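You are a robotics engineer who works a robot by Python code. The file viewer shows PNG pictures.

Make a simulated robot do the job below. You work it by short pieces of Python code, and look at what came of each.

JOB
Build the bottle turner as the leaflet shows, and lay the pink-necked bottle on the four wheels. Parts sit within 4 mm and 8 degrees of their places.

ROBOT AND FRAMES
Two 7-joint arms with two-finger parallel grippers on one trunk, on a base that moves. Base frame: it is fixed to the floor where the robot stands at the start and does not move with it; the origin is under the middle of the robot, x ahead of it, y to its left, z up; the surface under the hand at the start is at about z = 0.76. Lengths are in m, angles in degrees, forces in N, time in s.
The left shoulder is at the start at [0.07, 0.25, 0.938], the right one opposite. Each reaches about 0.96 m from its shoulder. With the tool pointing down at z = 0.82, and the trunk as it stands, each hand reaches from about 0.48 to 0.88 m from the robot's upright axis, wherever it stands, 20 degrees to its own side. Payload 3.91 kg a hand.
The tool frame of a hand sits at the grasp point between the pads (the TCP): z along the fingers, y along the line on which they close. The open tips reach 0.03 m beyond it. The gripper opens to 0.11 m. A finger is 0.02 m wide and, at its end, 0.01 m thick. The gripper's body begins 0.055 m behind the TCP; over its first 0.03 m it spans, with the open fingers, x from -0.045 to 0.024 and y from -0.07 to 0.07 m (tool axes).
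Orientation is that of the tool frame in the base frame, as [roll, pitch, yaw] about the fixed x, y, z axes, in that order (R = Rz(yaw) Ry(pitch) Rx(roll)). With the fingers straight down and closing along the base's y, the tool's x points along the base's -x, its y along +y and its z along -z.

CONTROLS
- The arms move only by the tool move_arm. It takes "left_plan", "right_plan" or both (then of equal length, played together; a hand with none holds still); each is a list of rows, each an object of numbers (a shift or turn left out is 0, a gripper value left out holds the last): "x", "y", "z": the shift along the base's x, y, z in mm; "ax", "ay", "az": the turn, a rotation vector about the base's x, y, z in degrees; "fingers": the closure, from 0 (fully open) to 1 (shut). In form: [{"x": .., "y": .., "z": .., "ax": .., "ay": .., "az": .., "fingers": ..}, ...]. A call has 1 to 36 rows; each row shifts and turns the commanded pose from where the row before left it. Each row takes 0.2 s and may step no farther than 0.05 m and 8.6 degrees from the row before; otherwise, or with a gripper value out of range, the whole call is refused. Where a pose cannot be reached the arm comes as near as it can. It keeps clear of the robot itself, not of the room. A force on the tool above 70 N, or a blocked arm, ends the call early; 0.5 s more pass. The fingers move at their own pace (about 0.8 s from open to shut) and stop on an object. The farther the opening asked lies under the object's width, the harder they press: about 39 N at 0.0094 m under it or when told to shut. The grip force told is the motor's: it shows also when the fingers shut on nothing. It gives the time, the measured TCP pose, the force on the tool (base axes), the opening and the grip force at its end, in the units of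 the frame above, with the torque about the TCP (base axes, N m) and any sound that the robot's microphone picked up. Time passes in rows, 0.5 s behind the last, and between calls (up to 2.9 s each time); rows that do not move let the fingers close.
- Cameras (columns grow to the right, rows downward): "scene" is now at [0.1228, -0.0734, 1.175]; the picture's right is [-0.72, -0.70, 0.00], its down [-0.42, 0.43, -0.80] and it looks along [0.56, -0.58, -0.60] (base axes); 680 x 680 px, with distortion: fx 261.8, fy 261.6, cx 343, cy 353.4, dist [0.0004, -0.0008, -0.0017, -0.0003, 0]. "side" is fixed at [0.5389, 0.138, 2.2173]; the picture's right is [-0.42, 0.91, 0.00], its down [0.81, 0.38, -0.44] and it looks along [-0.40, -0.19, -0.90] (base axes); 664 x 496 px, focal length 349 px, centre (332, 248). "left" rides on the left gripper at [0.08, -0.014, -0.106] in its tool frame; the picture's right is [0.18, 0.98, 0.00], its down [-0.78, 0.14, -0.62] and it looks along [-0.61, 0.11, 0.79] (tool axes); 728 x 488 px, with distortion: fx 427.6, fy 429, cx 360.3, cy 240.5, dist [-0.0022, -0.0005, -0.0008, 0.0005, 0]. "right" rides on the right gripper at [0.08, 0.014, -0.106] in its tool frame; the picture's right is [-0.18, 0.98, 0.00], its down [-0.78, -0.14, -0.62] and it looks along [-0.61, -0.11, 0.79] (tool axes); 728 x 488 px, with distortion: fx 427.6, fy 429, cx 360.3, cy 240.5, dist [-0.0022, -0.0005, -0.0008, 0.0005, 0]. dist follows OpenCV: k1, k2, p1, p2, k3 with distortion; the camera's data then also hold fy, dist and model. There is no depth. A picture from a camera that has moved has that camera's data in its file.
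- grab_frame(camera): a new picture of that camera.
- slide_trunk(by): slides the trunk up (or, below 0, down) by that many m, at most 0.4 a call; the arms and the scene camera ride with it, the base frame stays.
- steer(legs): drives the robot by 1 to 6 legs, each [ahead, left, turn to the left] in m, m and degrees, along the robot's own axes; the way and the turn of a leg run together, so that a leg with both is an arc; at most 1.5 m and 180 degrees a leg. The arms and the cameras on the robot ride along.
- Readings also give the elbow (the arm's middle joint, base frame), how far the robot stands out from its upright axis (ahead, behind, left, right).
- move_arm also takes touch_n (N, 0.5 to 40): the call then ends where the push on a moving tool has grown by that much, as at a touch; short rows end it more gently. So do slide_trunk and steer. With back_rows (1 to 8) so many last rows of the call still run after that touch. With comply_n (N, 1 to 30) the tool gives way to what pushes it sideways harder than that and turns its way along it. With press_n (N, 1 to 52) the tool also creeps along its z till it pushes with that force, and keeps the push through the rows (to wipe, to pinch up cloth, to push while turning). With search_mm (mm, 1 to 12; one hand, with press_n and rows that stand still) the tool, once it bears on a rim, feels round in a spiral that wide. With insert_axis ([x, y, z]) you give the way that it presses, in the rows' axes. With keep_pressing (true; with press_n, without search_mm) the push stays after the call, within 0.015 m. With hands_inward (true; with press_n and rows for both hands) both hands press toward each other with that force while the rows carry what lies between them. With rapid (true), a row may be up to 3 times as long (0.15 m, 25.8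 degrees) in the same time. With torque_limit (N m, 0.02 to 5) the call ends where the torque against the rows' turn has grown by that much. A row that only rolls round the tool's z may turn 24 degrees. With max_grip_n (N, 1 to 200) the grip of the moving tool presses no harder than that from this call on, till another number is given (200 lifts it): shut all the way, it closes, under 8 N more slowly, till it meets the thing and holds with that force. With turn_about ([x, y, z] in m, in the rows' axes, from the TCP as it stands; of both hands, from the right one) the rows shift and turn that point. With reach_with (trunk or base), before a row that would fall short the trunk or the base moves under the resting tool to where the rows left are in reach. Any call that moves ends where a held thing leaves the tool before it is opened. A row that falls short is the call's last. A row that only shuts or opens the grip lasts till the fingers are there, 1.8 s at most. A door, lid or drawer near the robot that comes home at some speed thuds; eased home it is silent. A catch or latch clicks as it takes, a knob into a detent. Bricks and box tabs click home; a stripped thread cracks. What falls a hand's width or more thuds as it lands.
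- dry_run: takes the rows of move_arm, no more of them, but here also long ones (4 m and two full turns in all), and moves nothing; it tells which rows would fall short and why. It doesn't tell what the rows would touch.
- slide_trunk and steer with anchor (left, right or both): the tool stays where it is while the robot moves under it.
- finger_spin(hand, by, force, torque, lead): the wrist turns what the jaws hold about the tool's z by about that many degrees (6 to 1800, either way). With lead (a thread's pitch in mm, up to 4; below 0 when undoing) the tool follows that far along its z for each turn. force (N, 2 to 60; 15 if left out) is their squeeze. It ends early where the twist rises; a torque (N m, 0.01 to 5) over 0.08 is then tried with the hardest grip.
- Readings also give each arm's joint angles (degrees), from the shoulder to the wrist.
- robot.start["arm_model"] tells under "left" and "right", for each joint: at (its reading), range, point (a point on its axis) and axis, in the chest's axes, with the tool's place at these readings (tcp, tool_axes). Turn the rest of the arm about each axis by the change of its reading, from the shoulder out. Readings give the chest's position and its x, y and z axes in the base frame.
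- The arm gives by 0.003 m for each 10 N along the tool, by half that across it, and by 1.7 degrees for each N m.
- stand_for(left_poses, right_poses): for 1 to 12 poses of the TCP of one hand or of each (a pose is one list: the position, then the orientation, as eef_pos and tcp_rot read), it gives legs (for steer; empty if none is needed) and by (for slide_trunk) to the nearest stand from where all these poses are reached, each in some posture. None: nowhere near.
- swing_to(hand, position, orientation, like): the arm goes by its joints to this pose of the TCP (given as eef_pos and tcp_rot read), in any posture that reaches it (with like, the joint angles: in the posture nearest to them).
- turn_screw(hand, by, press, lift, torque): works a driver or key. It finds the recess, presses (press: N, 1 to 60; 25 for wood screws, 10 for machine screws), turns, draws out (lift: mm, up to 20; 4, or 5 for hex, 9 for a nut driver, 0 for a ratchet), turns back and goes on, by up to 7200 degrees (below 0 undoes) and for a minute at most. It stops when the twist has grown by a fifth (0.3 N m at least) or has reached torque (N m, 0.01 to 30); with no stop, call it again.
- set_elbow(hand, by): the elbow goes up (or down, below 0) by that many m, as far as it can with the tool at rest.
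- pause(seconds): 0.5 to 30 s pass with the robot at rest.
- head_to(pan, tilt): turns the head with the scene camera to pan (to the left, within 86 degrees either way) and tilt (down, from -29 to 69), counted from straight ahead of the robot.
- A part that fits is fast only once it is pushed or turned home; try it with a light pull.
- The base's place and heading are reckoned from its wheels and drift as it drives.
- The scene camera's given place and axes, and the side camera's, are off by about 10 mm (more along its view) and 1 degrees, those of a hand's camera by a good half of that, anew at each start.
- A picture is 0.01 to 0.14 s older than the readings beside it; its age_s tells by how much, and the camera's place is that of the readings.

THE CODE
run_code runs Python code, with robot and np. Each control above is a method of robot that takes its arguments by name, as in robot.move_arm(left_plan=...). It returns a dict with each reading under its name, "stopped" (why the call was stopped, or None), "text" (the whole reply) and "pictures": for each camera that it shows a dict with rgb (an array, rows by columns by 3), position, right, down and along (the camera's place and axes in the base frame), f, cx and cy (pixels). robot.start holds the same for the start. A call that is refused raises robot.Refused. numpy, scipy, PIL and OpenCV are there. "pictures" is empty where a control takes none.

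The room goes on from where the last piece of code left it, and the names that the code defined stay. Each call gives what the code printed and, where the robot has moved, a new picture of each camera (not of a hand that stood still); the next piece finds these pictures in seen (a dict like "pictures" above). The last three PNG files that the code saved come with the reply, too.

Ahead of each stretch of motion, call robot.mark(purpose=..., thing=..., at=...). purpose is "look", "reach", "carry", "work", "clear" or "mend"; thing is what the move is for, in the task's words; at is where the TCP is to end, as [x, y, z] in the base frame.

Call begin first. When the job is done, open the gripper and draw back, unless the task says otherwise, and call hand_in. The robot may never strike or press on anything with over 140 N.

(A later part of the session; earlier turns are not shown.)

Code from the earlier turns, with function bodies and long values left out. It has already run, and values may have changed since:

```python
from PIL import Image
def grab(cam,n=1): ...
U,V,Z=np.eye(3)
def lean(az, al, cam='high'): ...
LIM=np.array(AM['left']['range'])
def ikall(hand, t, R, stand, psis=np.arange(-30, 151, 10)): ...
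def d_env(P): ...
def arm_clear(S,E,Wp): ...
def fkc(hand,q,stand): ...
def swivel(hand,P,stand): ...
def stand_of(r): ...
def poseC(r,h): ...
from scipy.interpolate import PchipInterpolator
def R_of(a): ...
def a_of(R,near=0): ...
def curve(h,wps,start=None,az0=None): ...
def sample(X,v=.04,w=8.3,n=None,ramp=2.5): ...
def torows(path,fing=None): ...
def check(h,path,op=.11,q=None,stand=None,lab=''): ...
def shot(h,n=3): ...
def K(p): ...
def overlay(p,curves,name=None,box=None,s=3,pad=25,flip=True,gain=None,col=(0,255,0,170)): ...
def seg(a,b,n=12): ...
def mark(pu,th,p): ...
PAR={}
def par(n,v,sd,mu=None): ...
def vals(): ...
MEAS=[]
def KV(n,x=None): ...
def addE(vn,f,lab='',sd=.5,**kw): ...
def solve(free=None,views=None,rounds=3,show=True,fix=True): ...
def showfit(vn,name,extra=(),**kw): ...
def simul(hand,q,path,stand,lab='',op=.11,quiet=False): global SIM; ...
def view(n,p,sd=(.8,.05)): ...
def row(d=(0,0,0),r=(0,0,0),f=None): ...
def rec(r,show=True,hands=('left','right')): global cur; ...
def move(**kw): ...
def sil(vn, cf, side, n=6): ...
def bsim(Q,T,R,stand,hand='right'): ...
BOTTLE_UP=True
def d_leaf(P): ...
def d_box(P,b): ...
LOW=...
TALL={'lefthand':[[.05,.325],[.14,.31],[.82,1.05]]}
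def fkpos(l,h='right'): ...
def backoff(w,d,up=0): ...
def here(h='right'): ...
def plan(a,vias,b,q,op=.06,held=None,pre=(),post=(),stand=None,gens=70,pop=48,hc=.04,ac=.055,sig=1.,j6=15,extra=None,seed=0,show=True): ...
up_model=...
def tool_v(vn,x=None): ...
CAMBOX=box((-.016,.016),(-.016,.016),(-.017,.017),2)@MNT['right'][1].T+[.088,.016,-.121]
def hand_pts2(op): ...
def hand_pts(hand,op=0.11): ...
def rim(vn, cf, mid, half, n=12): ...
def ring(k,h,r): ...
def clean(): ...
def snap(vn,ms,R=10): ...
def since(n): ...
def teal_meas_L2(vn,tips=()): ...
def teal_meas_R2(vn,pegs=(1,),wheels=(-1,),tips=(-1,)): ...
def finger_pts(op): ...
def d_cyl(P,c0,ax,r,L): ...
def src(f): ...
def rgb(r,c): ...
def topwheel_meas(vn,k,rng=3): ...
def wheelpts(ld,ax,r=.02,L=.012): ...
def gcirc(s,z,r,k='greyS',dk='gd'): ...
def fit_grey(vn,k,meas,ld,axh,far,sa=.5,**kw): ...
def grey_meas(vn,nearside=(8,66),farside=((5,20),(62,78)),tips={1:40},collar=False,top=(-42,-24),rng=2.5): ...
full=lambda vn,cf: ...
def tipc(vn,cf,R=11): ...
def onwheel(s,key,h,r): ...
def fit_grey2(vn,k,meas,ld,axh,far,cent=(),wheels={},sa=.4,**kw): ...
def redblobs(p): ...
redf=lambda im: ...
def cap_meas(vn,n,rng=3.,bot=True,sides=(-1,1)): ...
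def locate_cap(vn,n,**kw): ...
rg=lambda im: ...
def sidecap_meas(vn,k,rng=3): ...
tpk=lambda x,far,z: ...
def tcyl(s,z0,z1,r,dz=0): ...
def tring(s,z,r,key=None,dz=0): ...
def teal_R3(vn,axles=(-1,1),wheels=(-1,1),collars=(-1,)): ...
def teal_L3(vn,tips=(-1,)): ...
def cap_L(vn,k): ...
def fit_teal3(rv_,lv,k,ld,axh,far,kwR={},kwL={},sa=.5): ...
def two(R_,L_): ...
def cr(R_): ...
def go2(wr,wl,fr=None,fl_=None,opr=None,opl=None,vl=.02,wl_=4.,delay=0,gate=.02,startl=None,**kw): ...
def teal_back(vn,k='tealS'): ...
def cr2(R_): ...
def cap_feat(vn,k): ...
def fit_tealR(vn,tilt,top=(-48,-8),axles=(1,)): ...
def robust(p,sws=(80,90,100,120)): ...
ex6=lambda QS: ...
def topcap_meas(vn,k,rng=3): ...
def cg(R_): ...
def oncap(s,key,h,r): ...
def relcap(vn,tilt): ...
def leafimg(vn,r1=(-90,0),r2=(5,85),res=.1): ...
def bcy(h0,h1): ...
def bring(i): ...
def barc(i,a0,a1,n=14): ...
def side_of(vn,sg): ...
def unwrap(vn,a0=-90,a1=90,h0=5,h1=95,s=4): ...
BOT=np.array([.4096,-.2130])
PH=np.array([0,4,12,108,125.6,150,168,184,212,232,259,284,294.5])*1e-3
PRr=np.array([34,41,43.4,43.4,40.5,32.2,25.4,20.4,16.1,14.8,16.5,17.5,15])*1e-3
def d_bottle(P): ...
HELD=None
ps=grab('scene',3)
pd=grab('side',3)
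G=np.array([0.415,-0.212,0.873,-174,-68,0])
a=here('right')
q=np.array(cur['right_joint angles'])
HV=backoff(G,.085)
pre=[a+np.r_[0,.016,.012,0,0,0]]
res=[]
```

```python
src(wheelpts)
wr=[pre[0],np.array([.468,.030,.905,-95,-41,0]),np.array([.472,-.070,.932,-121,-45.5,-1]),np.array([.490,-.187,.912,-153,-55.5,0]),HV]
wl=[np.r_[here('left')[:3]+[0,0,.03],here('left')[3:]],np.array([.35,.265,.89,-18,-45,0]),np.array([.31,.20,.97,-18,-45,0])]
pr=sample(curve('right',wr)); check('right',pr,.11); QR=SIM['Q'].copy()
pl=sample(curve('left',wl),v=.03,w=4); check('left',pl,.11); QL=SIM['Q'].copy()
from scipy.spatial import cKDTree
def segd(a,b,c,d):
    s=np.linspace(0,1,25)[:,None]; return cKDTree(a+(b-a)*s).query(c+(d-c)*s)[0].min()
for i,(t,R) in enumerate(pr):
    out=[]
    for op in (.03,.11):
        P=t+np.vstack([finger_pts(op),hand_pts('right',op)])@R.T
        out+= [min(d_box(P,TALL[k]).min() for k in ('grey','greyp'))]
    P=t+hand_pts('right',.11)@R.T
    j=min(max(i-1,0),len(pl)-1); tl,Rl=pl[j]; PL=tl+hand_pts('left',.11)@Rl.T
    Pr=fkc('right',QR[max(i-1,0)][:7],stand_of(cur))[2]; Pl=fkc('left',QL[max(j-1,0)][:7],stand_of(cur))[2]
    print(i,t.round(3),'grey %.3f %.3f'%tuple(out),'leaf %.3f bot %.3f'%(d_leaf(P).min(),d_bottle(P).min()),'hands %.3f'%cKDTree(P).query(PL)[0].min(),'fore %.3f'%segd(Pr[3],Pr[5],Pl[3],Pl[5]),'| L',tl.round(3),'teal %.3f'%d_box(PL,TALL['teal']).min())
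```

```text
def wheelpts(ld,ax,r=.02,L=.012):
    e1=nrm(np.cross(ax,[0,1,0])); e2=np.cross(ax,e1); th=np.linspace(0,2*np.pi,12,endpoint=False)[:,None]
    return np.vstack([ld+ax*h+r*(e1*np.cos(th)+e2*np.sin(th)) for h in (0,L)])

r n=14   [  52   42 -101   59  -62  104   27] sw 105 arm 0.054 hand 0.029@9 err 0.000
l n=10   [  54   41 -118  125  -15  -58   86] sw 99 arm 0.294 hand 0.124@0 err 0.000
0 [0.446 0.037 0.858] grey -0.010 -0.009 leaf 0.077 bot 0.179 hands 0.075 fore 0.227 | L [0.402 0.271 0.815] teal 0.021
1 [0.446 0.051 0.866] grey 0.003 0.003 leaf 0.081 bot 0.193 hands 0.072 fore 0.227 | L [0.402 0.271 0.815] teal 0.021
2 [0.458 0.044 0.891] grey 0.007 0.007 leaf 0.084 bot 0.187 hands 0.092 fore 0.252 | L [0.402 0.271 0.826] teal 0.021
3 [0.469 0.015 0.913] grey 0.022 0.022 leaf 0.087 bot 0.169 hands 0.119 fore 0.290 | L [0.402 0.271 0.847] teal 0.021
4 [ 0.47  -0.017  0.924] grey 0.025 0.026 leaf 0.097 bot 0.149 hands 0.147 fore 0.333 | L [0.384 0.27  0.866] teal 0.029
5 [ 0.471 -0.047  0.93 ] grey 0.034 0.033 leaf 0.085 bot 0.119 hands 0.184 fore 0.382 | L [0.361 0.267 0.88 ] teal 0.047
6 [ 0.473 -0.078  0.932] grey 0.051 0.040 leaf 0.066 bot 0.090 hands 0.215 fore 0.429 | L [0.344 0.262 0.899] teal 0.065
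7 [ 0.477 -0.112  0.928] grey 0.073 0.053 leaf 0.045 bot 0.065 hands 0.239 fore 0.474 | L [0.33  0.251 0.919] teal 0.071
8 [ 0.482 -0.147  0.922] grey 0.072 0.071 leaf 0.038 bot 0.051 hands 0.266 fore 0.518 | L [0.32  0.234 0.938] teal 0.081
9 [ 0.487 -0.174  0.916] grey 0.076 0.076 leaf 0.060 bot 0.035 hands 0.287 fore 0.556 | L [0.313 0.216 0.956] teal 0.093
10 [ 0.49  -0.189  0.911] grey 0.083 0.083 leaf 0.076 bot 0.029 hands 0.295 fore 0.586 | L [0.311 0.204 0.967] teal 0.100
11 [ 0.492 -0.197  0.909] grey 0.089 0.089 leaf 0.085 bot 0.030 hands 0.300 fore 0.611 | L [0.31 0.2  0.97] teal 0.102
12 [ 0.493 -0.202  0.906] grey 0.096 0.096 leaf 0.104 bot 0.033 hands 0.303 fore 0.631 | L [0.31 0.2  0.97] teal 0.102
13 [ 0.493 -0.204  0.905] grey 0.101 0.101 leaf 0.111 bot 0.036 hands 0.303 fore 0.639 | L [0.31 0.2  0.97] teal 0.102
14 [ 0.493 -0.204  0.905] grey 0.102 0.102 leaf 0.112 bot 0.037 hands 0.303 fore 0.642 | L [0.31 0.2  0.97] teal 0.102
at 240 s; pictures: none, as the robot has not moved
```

```python
wr=[pre[0],np.array([.461,.043,.910,-93,-41,0]),np.array([.472,-.070,.934,-120,-45,-1]),np.array([.494,-.186,.915,-153,-55,0]),backoff(G,.09)]
HV=wr[-1]
pr=sample(curve('right',wr)); check('right',pr,.11)
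cl=[(round(min(d_box(t+finger_pts(.11)@R.T,TALL[k]).min() for k in ('grey','greyp')),3),round(d_leaf(t+hand_pts('right',.11)@R.T).min(),3),round(d_bottle(t+hand_pts('right',.11)@R.T).min(),3)) for t,R in pr]
print(np.array(cl).T)
assert min(c[0] for c in cl[2:])>.012 and min(c[1] for c in cl)>.03 and min(c[2] for c in cl)>.03
mark('clear','fourth cap',pre[0])
move(right_plan=[row(f=.727)])
mark('reach','pink-necked bottle',HV)
r=go2(wr,wl,fr={3:0.},fl_={6:0.},opr=.11,opl=.11,vl=.03,delay=0,gate=.025)
pR=shot('right',4); view('R73',pR); pL=shot('left',4); view('L37',pL)
```

```text
r n=15   [  52   41 -101   58  -62  104   27] sw 105 arm 0.055 hand 0.033@10 err 0.000
[[-0.009  0.003  0.012  0.028  0.028  0.035  0.04   0.05   0.065  0.078  0.088  0.094  0.098  0.101  0.102  0.102]
 [ 0.077  0.08   0.088  0.093  0.098  0.095  0.077  0.056  0.036  0.04   0.068  0.075  0.086  0.105  0.109  0.11 ]
 [ 0.179  0.192  0.193  0.183  0.162  0.131  0.102  0.077  0.06   0.047  0.035  0.033  0.034  0.037  0.04   0.041]]
Traceback (most recent call last):
  File "code166", line 6, in <module>
    assert min(c[0] for c in cl[2:])>.012 and min(c[1] for c in cl)>.03 and min(c[2] for c in cl)>.03
           ^^^^^^^^^^^^^^^^^^^^^^^^^^^^^^^^^^^^^^^^^^^^^^^^^^^^^^^^^^^^^^^^^^^^^^^^^^^^^^^^^^^^^^^^^^
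AssertionError
at 240 s; pictures: none, as the robot has not moved
```

```python
mark('clear','fourth cap',pre[0])
move(right_plan=[row(f=.727)])
mark('reach','pink-necked bottle',HV)
r=go2(wr,wl,fr={3:0.},fl_={6:0.},opr=.11,opl=.11,vl=.03,delay=0,gate=.025)
pR=shot('right',4); view('R73',pR); pL=shot('left',4); view('L37',pL)
```

```text
t 240.3 stop None
  right [0.4466 0.0394 0.8583] q [  59    8 -118   72 -108   95    9] sw 107 F [ 0.3 -0.4 -0.4] T [ 0.    0.02 -0.02] op 0.0296 0.2
  {'left_still pressing with': 28}
r n=15   [  52   41 -101   58  -62  104   27] sw 105 arm 0.055 hand 0.033@10 err 0.000
l n=10   [  54   40 -118  125  -15  -58   86] sw 99 arm 0.294 hand 0.124@0 err 0.000
t 244.2 stop None
  left [0.3095 0.1992 0.957 ] q [  53   40 -119  124  -14  -57   86] sw 100 F [-0.6  0.1 -0.1] T [-0.01  0.02  0.  ] op 0.1096 0.1
  right [ 0.4982 -0.2022  0.9077] q [  52   42 -100   59  -62  104   28] sw 105 F [ 0.3  0.6 -0.2] T [ 0.01 -0.02  0.03] op 0.1102 0.1
  at [ 0.4968 -0.204   0.9071] [-174.    -68.04    0.4 ] off mm [-1.2 -0.7  0.3]
  at [0.3072 0.2005 0.958 ] [-18.   -43.68   0.12] off mm [ -2.8   0.5 -12. ]
at 244 s; pictures: scene, right, left, side
```

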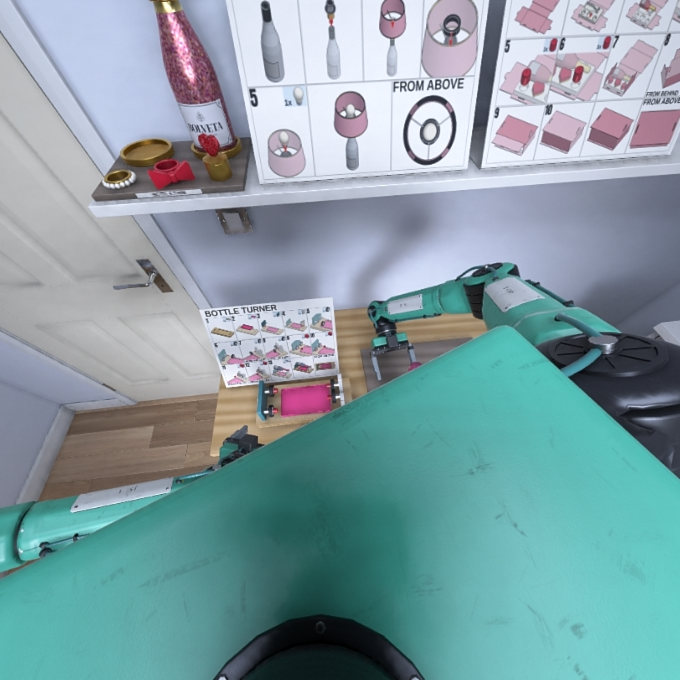

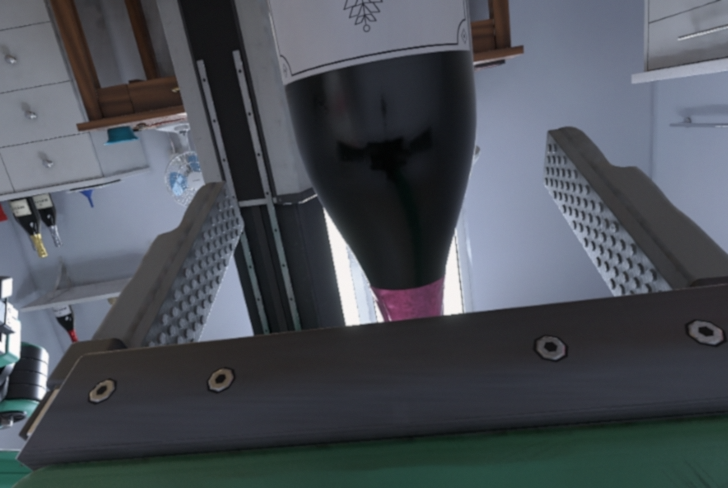

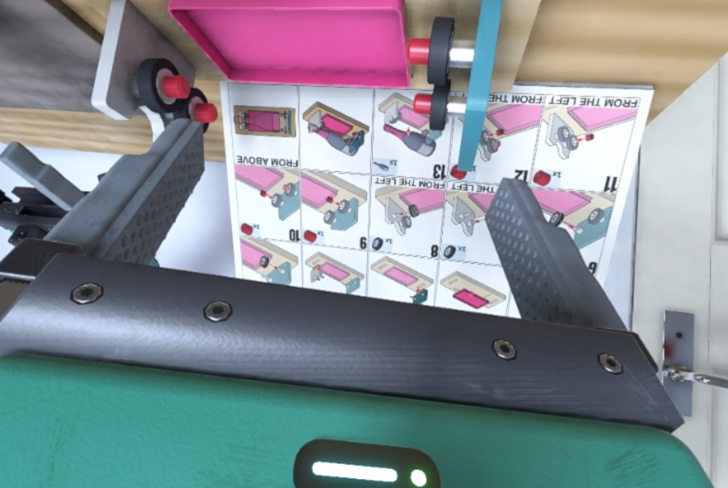

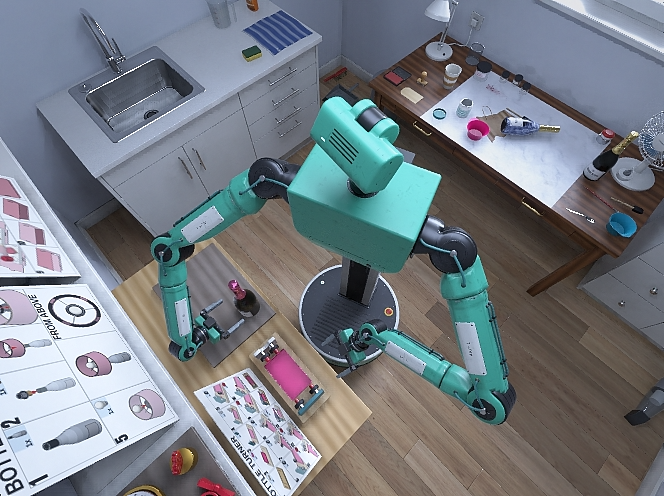

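```python
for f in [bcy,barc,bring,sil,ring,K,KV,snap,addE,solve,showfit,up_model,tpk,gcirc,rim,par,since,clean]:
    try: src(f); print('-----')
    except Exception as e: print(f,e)
x=vals(); print(x['bt'],x['lb'])
print([k for k in PAR if not k.startswith('v_')])
```

```text
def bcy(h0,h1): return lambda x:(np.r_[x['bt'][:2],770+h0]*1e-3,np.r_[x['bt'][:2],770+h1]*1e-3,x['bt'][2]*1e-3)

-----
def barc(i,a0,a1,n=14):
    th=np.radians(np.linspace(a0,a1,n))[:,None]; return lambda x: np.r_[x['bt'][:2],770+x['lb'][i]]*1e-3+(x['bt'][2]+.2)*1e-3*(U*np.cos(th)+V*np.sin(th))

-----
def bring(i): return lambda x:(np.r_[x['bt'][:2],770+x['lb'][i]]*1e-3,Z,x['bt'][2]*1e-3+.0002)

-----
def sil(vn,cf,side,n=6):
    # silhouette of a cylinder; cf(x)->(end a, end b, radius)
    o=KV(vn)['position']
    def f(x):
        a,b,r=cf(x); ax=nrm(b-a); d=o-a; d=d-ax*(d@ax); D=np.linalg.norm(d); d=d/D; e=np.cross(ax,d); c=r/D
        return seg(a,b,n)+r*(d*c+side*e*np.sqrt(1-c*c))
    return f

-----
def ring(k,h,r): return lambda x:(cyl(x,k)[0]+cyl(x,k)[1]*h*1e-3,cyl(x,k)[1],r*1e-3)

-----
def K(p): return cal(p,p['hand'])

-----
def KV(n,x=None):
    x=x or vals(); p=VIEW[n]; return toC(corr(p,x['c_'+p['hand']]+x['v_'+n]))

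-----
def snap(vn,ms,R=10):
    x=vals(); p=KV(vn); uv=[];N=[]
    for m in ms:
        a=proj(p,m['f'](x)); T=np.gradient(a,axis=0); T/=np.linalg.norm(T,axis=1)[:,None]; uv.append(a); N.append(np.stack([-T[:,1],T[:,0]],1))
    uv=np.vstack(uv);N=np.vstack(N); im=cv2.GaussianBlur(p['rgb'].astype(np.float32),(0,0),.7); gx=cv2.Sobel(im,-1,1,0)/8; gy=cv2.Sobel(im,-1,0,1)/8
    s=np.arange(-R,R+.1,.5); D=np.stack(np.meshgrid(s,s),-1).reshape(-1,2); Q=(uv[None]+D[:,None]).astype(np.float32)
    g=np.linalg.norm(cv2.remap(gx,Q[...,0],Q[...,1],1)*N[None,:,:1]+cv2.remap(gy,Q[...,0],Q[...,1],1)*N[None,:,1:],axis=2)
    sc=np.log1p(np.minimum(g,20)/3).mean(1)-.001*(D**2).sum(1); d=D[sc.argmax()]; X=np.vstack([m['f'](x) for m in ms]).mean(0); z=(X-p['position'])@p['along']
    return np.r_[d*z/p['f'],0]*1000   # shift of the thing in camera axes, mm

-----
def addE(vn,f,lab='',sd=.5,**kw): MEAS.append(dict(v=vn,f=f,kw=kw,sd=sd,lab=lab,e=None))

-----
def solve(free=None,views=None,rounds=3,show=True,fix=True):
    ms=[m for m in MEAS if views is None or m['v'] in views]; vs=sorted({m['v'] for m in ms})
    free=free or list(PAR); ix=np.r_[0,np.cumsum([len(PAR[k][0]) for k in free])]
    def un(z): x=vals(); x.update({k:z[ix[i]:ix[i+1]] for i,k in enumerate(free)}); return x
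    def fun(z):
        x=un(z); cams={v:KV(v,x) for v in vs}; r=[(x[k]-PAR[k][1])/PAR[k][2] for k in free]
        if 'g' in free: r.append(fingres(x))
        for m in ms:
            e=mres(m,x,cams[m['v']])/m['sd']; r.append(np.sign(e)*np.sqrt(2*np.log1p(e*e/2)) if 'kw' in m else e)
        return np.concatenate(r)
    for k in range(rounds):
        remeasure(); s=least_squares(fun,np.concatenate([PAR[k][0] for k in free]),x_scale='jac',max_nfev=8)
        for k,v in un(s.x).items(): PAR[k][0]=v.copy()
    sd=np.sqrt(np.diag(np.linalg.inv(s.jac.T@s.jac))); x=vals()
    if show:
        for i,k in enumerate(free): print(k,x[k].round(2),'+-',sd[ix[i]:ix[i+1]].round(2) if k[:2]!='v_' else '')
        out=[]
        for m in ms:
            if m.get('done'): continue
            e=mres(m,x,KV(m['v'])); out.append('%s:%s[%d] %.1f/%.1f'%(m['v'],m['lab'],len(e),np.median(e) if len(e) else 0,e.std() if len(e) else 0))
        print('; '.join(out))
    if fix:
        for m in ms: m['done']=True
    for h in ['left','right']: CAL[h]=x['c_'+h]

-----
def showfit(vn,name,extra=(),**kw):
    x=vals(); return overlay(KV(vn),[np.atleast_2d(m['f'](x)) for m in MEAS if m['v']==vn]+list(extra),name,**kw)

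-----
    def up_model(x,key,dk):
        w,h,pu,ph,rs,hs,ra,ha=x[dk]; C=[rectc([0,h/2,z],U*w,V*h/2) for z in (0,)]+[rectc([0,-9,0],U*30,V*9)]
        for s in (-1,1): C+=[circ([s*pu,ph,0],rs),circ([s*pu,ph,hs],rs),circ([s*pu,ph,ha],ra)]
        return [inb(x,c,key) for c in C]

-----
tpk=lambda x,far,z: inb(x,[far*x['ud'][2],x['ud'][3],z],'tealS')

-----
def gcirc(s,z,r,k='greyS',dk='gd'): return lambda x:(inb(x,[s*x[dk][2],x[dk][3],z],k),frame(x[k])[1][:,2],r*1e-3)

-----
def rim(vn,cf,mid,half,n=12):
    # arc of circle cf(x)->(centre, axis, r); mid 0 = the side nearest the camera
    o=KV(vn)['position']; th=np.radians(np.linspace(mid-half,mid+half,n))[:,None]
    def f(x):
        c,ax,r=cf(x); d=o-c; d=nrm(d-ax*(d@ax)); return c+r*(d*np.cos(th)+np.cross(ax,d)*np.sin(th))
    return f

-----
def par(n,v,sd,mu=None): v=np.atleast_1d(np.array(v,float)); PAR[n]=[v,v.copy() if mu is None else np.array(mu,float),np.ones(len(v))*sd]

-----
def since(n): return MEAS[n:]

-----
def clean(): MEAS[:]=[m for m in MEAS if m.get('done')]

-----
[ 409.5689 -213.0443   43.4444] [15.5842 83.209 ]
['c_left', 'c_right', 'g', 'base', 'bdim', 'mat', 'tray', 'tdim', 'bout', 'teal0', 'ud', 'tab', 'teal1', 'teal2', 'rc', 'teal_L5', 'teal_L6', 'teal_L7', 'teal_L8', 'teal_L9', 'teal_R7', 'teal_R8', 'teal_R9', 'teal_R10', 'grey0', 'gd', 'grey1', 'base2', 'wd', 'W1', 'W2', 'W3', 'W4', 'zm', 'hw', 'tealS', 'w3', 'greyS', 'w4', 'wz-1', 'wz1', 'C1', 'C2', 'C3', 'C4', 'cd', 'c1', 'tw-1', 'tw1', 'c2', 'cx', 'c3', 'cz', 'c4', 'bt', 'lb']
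at 244 s; pictures: none, as the robot has not moved
```

```python
x=vals()
def botcurves(vn,o,ax,hs=None):
    cam=KV(vn)['position']; out=[]
    hh=np.linspace(0.004,.2945,40); rr=np.interp(hh,PH,PRr); d=cam-o; d=d-ax*(d@ax); D=np.linalg.norm(d); d/=D; e=np.cross(ax,d)
    sl=np.gradient(rr,hh); hc=(cam-o)@ax
    c=np.clip((rr+sl*(hc-hh))/D,-1,1)
    for s in (-1,1): out.append(o+hh[:,None]*ax+rr[:,None]*(d*c[:,None]+s*e*np.sqrt(1-c*c)[:,None]))
    return out
o=np.r_[x['bt'][:2],770]*1e-3
overlay(KV('R73'),botcurves('R73',o,Z)+[barc(1,-70,82)(x),seg(o+[.0436*np.cos(np.radians(6)),.0436*np.sin(np.radians(6)),.06],o+[.0436*np.cos(np.radians(6)),.0436*np.sin(np.radians(6)),.083],2)],'/tmp/a.png',box=(220,0,560,340),s=3.2,gain=.7)
cv_=up_model(x,'tealS','ud')+up_model(x,'greyS','gd')
overlay(KV('L37'),cv_,'/tmp/b.png',box=(70,0,560,200),s=3)
overlay(KV('L37'),[cv_[0]],'/tmp/c.png',box=(215,80,480,190),s=5.6,col=(0,0,0,0))
```

```text
at 244 s; pictures: a.png, b.png, c.png
```

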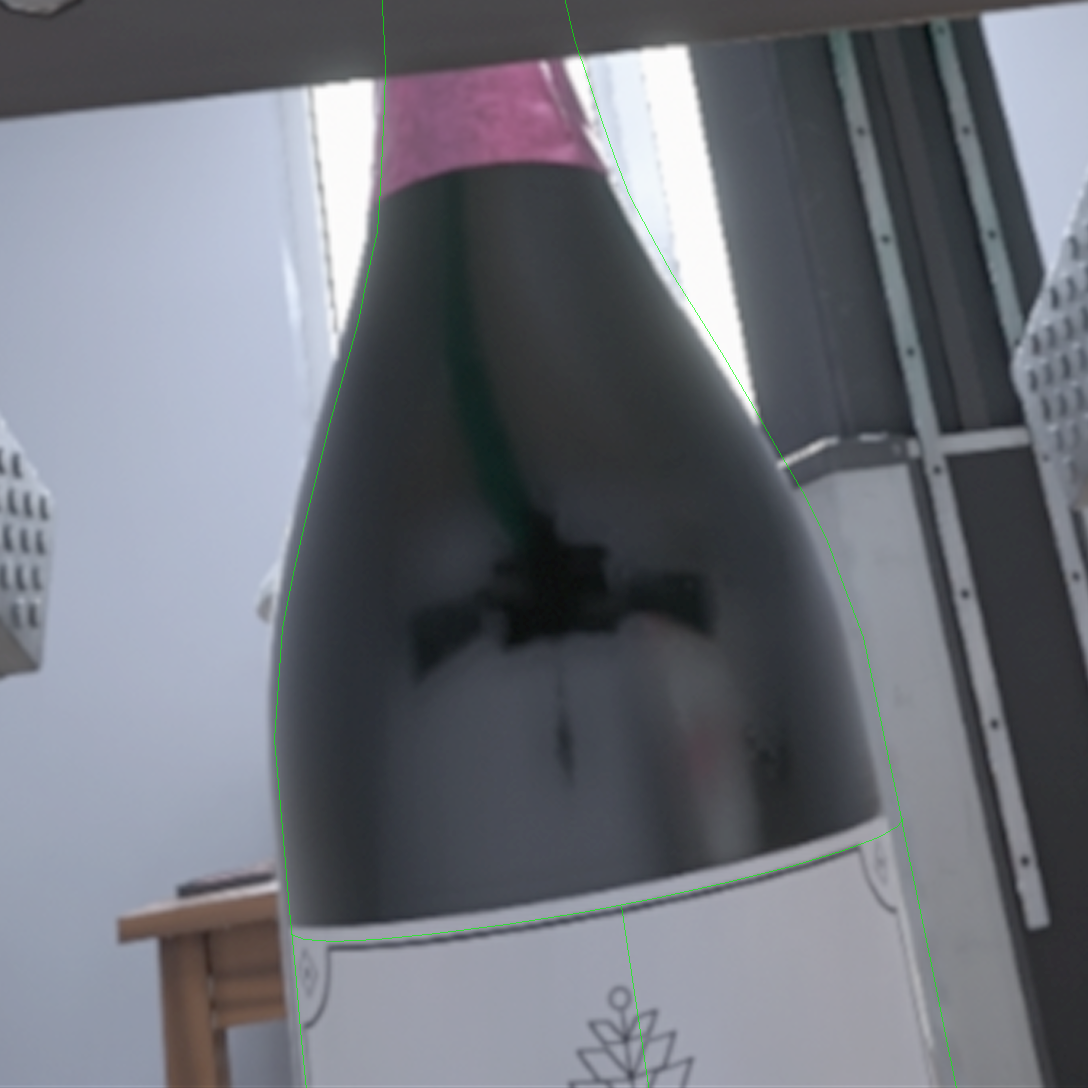

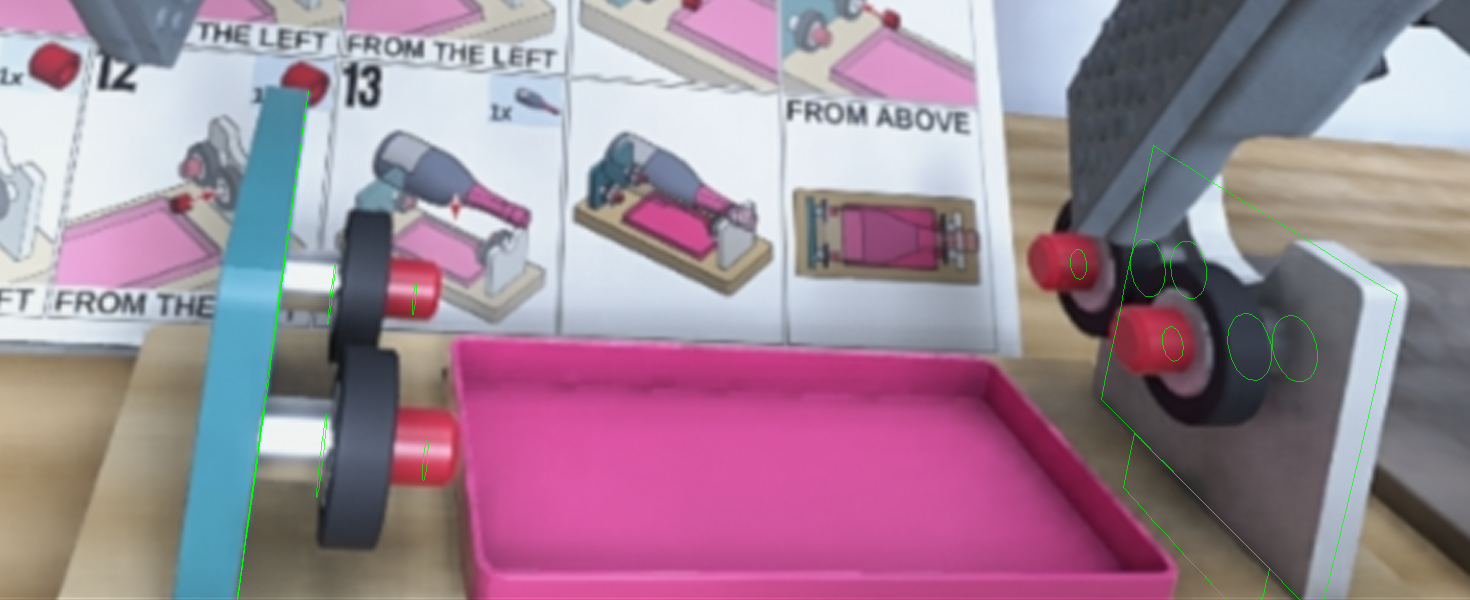

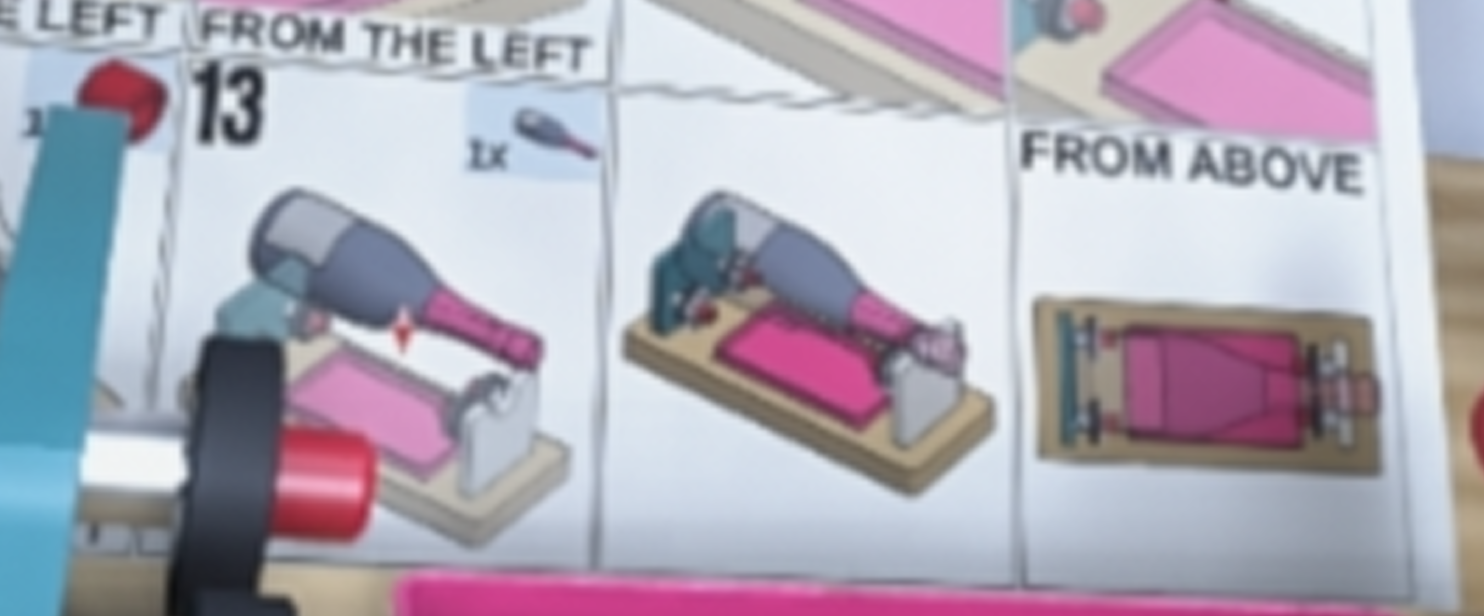

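```python
n0=len(MEAS)
def bprof(vn,side,h0,h1,n=10,key=None):
    cam=KV(vn)['position']; hh=np.linspace(h0,h1,n); f_=PchipInterpolator(PH,PRr); r0=f_(hh); sl=f_.derivative()(hh)
    def f(x):
        o,ax=(np.r_[x['bt'][:2],770]*1e-3,Z) if key is None else key(x)
        rr=r0*x['bt'][2]/43.4; d=cam-o; hc=d@ax; d=d-ax*hc; D=np.linalg.norm(d); d=d/D; e=np.cross(ax,d); c=np.clip((rr+sl*(hc-hh))/D,-1,1)
        return o+hh[:,None]*ax+rr[:,None]*(d*c[:,None]+side*e*np.sqrt(1-c*c)[:,None])
    return f
PAR['v_R73'][0][:3]=0
for s in (-1,1): addE('R73',bprof('R73',s,.066,.125),'sil%d'%s); addE('R73',bprof('R73',s,.13,.2),'sh%d'%s,sd=1.2)
d=snap('R73',since(n0)); print(d); PAR['v_R73'][0][:3]=-d*np.array([1,0,0])
solve(free=['v_R73','bt'],views=[m['v'] for m in MEAS if m['v'] in ('R73',) or 'bt' in m['lab']]+['R%d'%i for i in range(1,73)],fix=False)
showfit('R73','/tmp/a.png',box=(220,0,560,340),s=3.2,gain=.7)
print(tool_v('R73')[0],a_of(tool_v('R73')[1],-174),poseC(cur,'right')[0],fkpos(cur,'right'))
```

```text
[ 1.6581 -1.895   0.    ]
v_R73 [ 0.03  0.06  0.12 -0.   -0.    0.01] +- 
bt [ 413.46 -214.46   41.83] +- [2.31 0.82 0.46]
R73:sil-1[9] -0.1/0.9; R73:sh-1[10] 0.3/0.3; R73:sil1[10] -0.1/0.8; R73:sh1[10] 0.3/1.1
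[ 0.4967 -0.204   0.9072] [-174.0017  -68.0445    0.4115] [ 0.4982 -0.2022  0.9077] [ 0.4962 -0.2035  0.9096]
at 244 s; pictures: a.png
```

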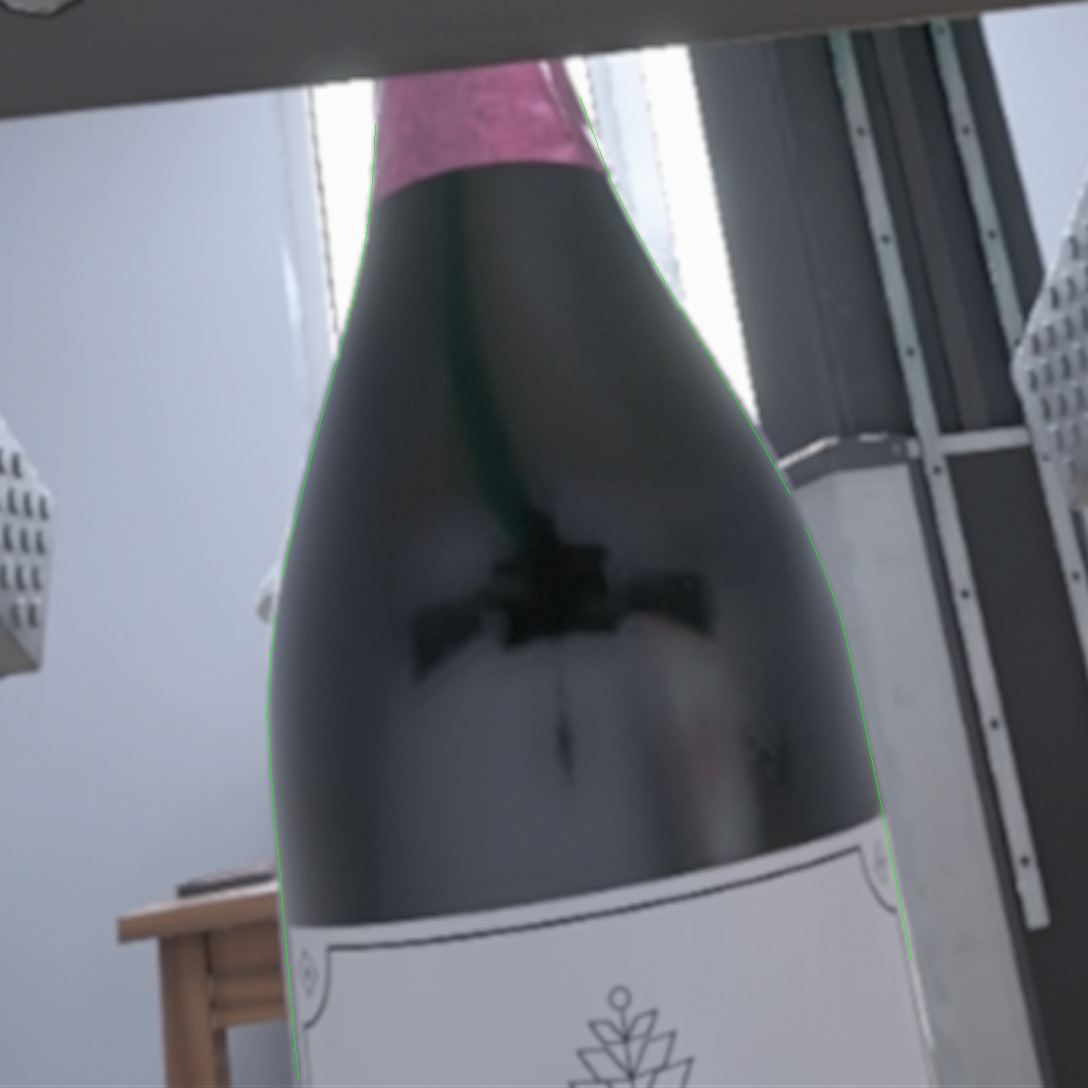

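```python
par('bt',[409.57,-213.04,43.44],[.7,.7,.2]); par('v_R73',[-1.5,0,0,0,0,0],[2,2,2,.1,.1,.1],mu=np.zeros(6))
addE('R73',barc(1,-45,55),'lab')
d=snap('R73',MEAS[-1:],R=6); print(d)
PAR['v_R73'][0][1]=-1.3
solve(free=['v_R73'],views=['R73'],fix=False)
showfit('R73','/tmp/a.png',box=(220,0,560,340),s=3.2,gain=.7)
t,R=tool_v('R73'); print(t,a_of(R,-174))
# bottle in the tool frame at grasp
RG=R_of(G[3:]); o=np.r_[BOT,.770]
def bottle_pts(n=16,hh=None):
    hh=np.array([0,.004,.012,.03,.06,.085,.108,.126,.15,.168,.184,.2,.215,.232,.245,.259,.272,.284,.2945]) if hh is None else hh; th=np.linspace(0,2*np.pi,n,endpoint=False)
    return np.array([[np.interp(h,PH,PRr)*np.cos(a),np.interp(h,PH,PRr)*np.sin(a),h] for h in hh for a in th])
BP=(o+bottle_pts()-G[:3])@RG; b0=(o-G[:3])@RG; bax=Z@RG; print(b0,bax,b0+bax*.101)
RL=R_of([-90,22,0]); LAY=np.r_[np.array([.4683,.2335,.868])-RL@b0,-90,22,0]; print(LAY,RL@bax)
stn=stand_of(cur)
for sw in (95,105,115):
    for w in (G,LAY):
        print(sw,[(x[1].round().astype(int),x[3].round(2),x[4].round(2)) for x in ikall('right',w[:3],R_of(w[3:]),stn,psis=[sw])])
```

```text
[-0.1884 -0.3768  0.    ]
v_R73 [-1.99 -0.07 -3.27 -0.01 -0.02  0.01] +- 
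R73:sil-1[10] -0.5/1.0; R73:sh-1[10] 0.5/0.4; R73:sil1[10] 0.2/0.8; R73:sh1[10] -0.3/0.9; R73:lab[14] 0.0/0.1
[ 0.4999 -0.202   0.9058] [-174.0171  -68.0445    0.4156]
[0.0934 0.0004 0.0437] [-0.9272  0.     -0.3746] [-0.0002  0.0004  0.0058]
[  0.4679   0.1305   0.8735 -90.      22.       0.    ] [ 0. -1. -0.]
95 [(array([  37,   46,  -85,   70,  107, -101, -146]), array([ 0.42, -0.4 ,  1.2 ]), array([ 0.59, -0.19,  0.94])), (array([ 37,  46, -85,  70, -73, 101,  34]), array([ 0.42, -0.4 ,  1.2 ]), array([ 0.59, -0.19,  0.94]))]
95 [(array([  55,   29, -104,   92,   50,  -42, -170]), array([ 0.49, -0.27,  1.23]), array([0.47, 0.06, 1.05])), (array([  55,   29, -104,   92, -130,   42,   10]), array([ 0.49, -0.27,  1.23]), array([0.47, 0.06, 1.05]))]
105 [(array([  45,   45,  -99,   70,  115,  -95, -148]), array([ 0.45, -0.39,  1.23]), array([ 0.59, -0.19,  0.94])), (array([ 45,  45, -99,  70, -65,  95,  32]), array([ 0.45, -0.39,  1.23]), array([ 0.59, -0.19,  0.94]))]
105 [(array([  62,   26, -115,   92,   50,  -36, -162]), array([ 0.52, -0.24,  1.26]), array([0.47, 0.06, 1.05])), (array([  62,   26, -115,   92, -130,   36,   18]), array([ 0.52, -0.24,  1.26]), array([0.47, 0.06, 1.05]))]
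115 [(array([  52,   44, -113,   70,  123,  -90, -151]), array([ 0.47, -0.37,  1.25]), array([ 0.59, -0.19,  0.94])), (array([  52,   44, -113,   70,  -57,   90,   29]), array([ 0.47, -0.37,  1.25]), array([ 0.59, -0.19,  0.94]))]
115 [(array([  69,   23, -125,   92,   50,  -30, -154]), array([ 0.53, -0.21,  1.29]), array([0.47, 0.06, 1.05])), (array([  69,   23, -125,   92, -130,   30,   26]), array([ 0.53, -0.21,  1.29]), array([0.47, 0.06, 1.05]))]
at 244 s; pictures: a.png
```

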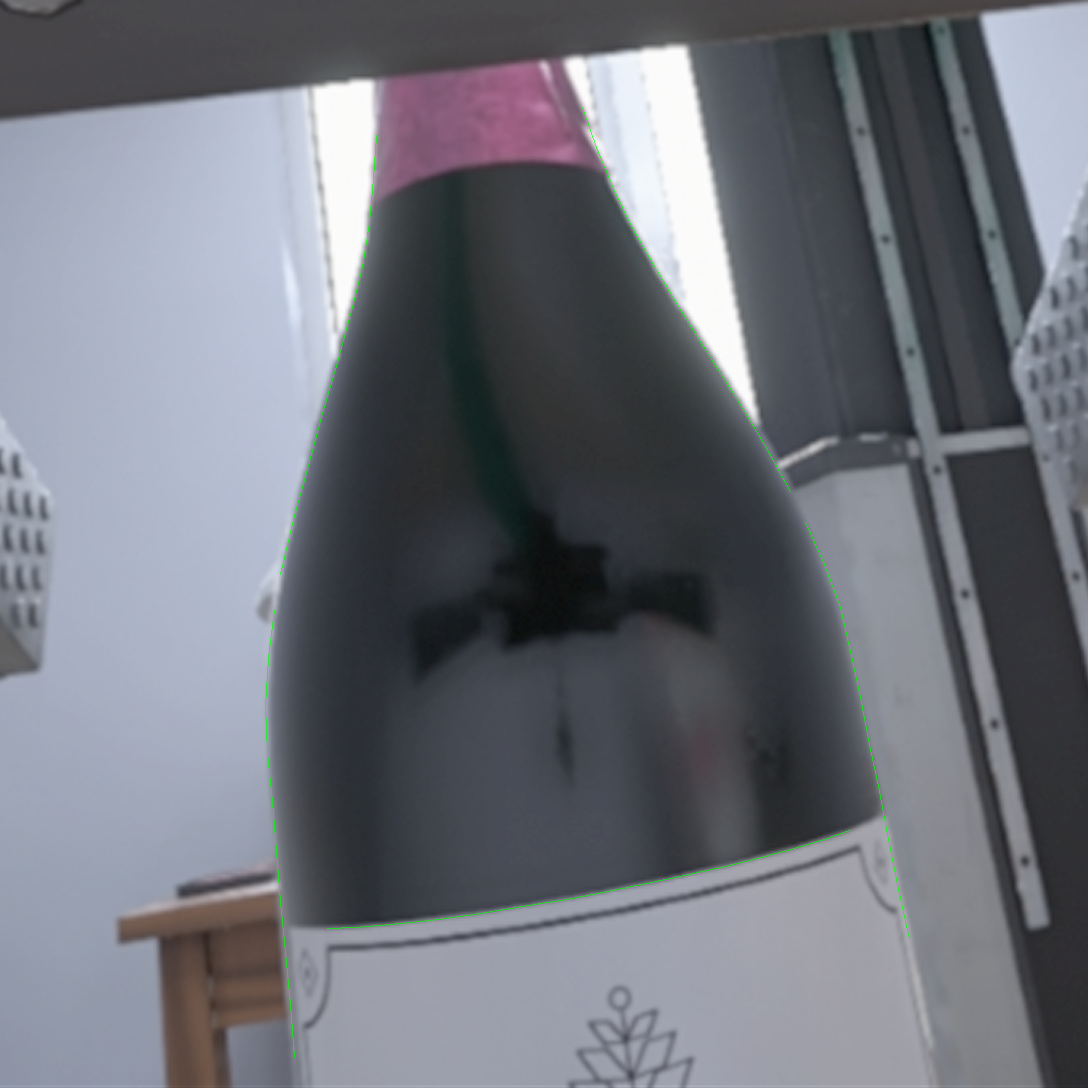

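```python
def segp(P,a,b):
    s=np.clip((P-a)@(b-a)/((b-a)@(b-a)),0,1); return np.linalg.norm(P-a-s[:,None]*(b-a),axis=1).min()
def carrycheck(wps,start,q,az0,sag=.006,v=.03,w=6):
    global BOTTLE_UP
    bu=BOTTLE_UP; BOTTLE_UP=False
    p=sample(curve('right',wps,start,az0),v=v,w=w,ramp=4); check('right',p,.088,q=q); BOTTLE_UP=bu
    tl,Rl=poseC(cur,'left'); PL=cKDTree(tl+hand_pts('left',.11)@Rl.T)
    for i,(t,R) in enumerate(p[1:]):
        B=t+BP@R.T-Z*sag; H=t+hand_pts('right',.088)@R.T; P=fkc('right',SIM['Q'][i][:7],stand_of(cur))[2]
        print(i,t.round(3),a_of(R,-130).round()[:2],SIM['Q'][i].round().astype(int),'z %.3f'%B[:,2].min(),'grey %.3f teal %.3f'%tuple(min(d_box(B,TALL[k]).min(),d_box(B,TALL[k+'p']).min()) for k in ('grey','teal')),'leaf %.3f'%d_leaf(np.vstack([B,H])).min(),'up %.3f fore %.3f'%(segp(B,P[1],P[3])-.065,segp(B,P[3],P[5])-.058),'L %.3f'%PL.query(np.vstack([B,H]))[0].min(),'umin %.2f'%B[:,0].min())
    return p
WC=[np.r_[G[:3]+[0,0,.028],-174,-67,0],[.425,-.15,.948,-150,-38,0],[.455,0,.965,-110,3,0],[.468,.108,.935,-91,21,0],np.r_[LAY[:3]+[0,-.012,.03],LAY[3:]]]
p=carrycheck(WC,(G[:3],RG),np.array([45,45,-99,70,-65,95,32.]),-174)
```

```text
r n=26   [  56   32 -103   98 -130   44   11] sw 95 arm 0.097 hand 0.089@25 err 0.000
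0 [ 0.415 -0.212  0.88 ] [-174.  -68.] [ 45  46 -99  71 -65  95  33 105] z 0.771 grey 0.134 teal 0.362 leaf 0.140 up 0.171 fore 0.063 L 0.293 umin 0.37
1 [ 0.415 -0.212  0.895] [-174.  -67.] [ 46  48 -99  75 -65  95  34 104] z 0.786 grey 0.134 teal 0.361 leaf 0.143 up 0.173 fore 0.066 L 0.293 umin 0.37
2 [ 0.415 -0.209  0.915] [-173.  -64.] [ 48  51 -99  81 -67  94  37 103] z 0.804 grey 0.130 teal 0.358 leaf 0.145 up 0.178 fore 0.074 L 0.289 umin 0.37
3 [ 0.417 -0.2    0.926] [-169.  -59.] [ 50  52 -99  86 -71  92  40 102] z 0.813 grey 0.120 teal 0.348 leaf 0.142 up 0.183 fore 0.082 L 0.280 umin 0.37
4 [ 0.418 -0.191  0.933] [-165.  -55.] [  52   52 -100   90  -76   90   41  101] z 0.818 grey 0.108 teal 0.336 leaf 0.140 up 0.187 fore 0.088 L 0.270 umin 0.36
5 [ 0.42  -0.181  0.938] [-161.  -50.] [  54   52 -100   94  -80   89   43  100] z 0.822 grey 0.095 teal 0.324 leaf 0.126 up 0.190 fore 0.093 L 0.259 umin 0.35
6 [ 0.422 -0.17   0.942] [-157.  -46.] [  55   52 -101   97  -84   88   44   99] z 0.826 grey 0.081 teal 0.309 leaf 0.115 up 0.193 fore 0.095 L 0.247 umin 0.34
7 [ 0.423 -0.159  0.946] [-153.  -42.] [  56   51 -101  100  -89   87   44   99] z 0.830 grey 0.065 teal 0.295 leaf 0.111 up 0.197 fore 0.096 L 0.236 umin 0.33
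8 [ 0.425 -0.148  0.949] [-149.  -37.] [  57   51 -101  103  -93   86   45   98] z 0.834 grey 0.049 teal 0.278 leaf 0.112 up 0.201 fore 0.096 L 0.224 umin 0.32
9 [ 0.428 -0.135  0.951] [-145.  -33.] [  58   50 -102  106  -97   85   45   98] z 0.838 grey 0.031 teal 0.261 leaf 0.117 up 0.205 fore 0.096 L 0.212 umin 0.32
10 [ 0.431 -0.122  0.954] [-141.  -28.] [  59   49 -102  108 -102   84   45   97] z 0.842 grey 0.015 teal 0.244 leaf 0.122 up 0.209 fore 0.097 L 0.202 umin 0.32
11 [ 0.434 -0.108  0.957] [-137.  -24.] [  59   48 -102  110 -106   82   44   97] z 0.847 grey 0.005 teal 0.226 leaf 0.117 up 0.215 fore 0.097 L 0.191 umin 0.32
12 [ 0.437 -0.093  0.959] [-133.  -20.] [  60   48 -102  111 -110   81   43   97] z 0.852 grey -0.004 teal 0.209 leaf 0.110 up 0.220 fore 0.097 L 0.182 umin 0.32
13 [ 0.44  -0.078  0.961] [-129.  -15.] [  60   47 -103  113 -113   80   42   96] z 0.858 grey -0.006 teal 0.192 leaf 0.105 up 0.226 fore 0.097 L 0.173 umin 0.33
14 [ 0.444 -0.061  0.962] [-124.  -11.] [  61   46 -103  114 -117   78   40   96] z 0.863 grey -0.003 teal 0.175 leaf 0.104 up 0.233 fore 0.097 L 0.164 umin 0.34
15 [ 0.447 -0.044  0.964] [-120.   -7.] [  61   45 -103  114 -120   75   38   96] z 0.869 grey 0.007 teal 0.159 leaf 0.106 up 0.240 fore 0.097 L 0.157 umin 0.35
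16 [ 0.451 -0.026  0.965] [-116.   -3.] [  61   44 -103  114 -123   73   35   95] z 0.875 grey 0.017 teal 0.142 leaf 0.107 up 0.248 fore 0.098 L 0.147 umin 0.36
17 [ 0.454 -0.007  0.965] [-112.    2.] [  61   43 -103  114 -125   70   32   95] z 0.881 grey 0.032 teal 0.125 leaf 0.110 up 0.257 fore 0.098 L 0.135 umin 0.37
18 [0.457 0.013 0.964] [-107.    6.] [  61   42 -103  114 -127   66   29   95] z 0.886 grey 0.042 teal 0.107 leaf 0.113 up 0.268 fore 0.098 L 0.122 umin 0.39
19 [0.46  0.036 0.962] [-103.   10.] [  61   41 -102  112 -129   62   26   95] z 0.889 grey 0.047 teal 0.088 leaf 0.117 up 0.279 fore 0.098 L 0.111 umin 0.40
20 [0.464 0.059 0.957] [-99.  14.] [  60   39 -102  110 -130   58   22   95] z 0.890 grey 0.048 teal 0.069 leaf 0.119 up 0.291 fore 0.097 L 0.103 umin 0.42
21 [0.467 0.085 0.948] [-94.  18.] [  60   37 -102  107 -130   53   17   94] z 0.888 grey 0.049 teal 0.054 leaf 0.113 up 0.306 fore 0.097 L 0.098 umin 0.42
22 [0.468 0.108 0.935] [-91.  21.] [  59   34 -102  103 -129   48   13   94] z 0.879 grey 0.041 teal 0.032 leaf 0.105 up 0.319 fore 0.097 L 0.086 umin 0.43
23 [0.468 0.115 0.918] [-90.  22.] [  57   33 -103  100 -130   46   12   94] z 0.863 grey 0.022 teal 0.017 leaf 0.096 up 0.326 fore 0.097 L 0.086 umin 0.43
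24 [0.468 0.118 0.907] [-90.  22.] [  57   32 -103   98 -130   45   11   95] z 0.852 grey 0.010 teal 0.012 leaf 0.091 up 0.330 fore 0.097 L 0.085 umin 0.43
25 [0.468 0.119 0.903] [-90.  22.] [  56   32 -103   98 -130   44   11   95] z 0.849 grey 0.006 teal 0.011 leaf 0.089 up 0.331 fore 0.097 L 0.084 umin 0.43
at 244 s; pictures: none, as the robot has not moved
```

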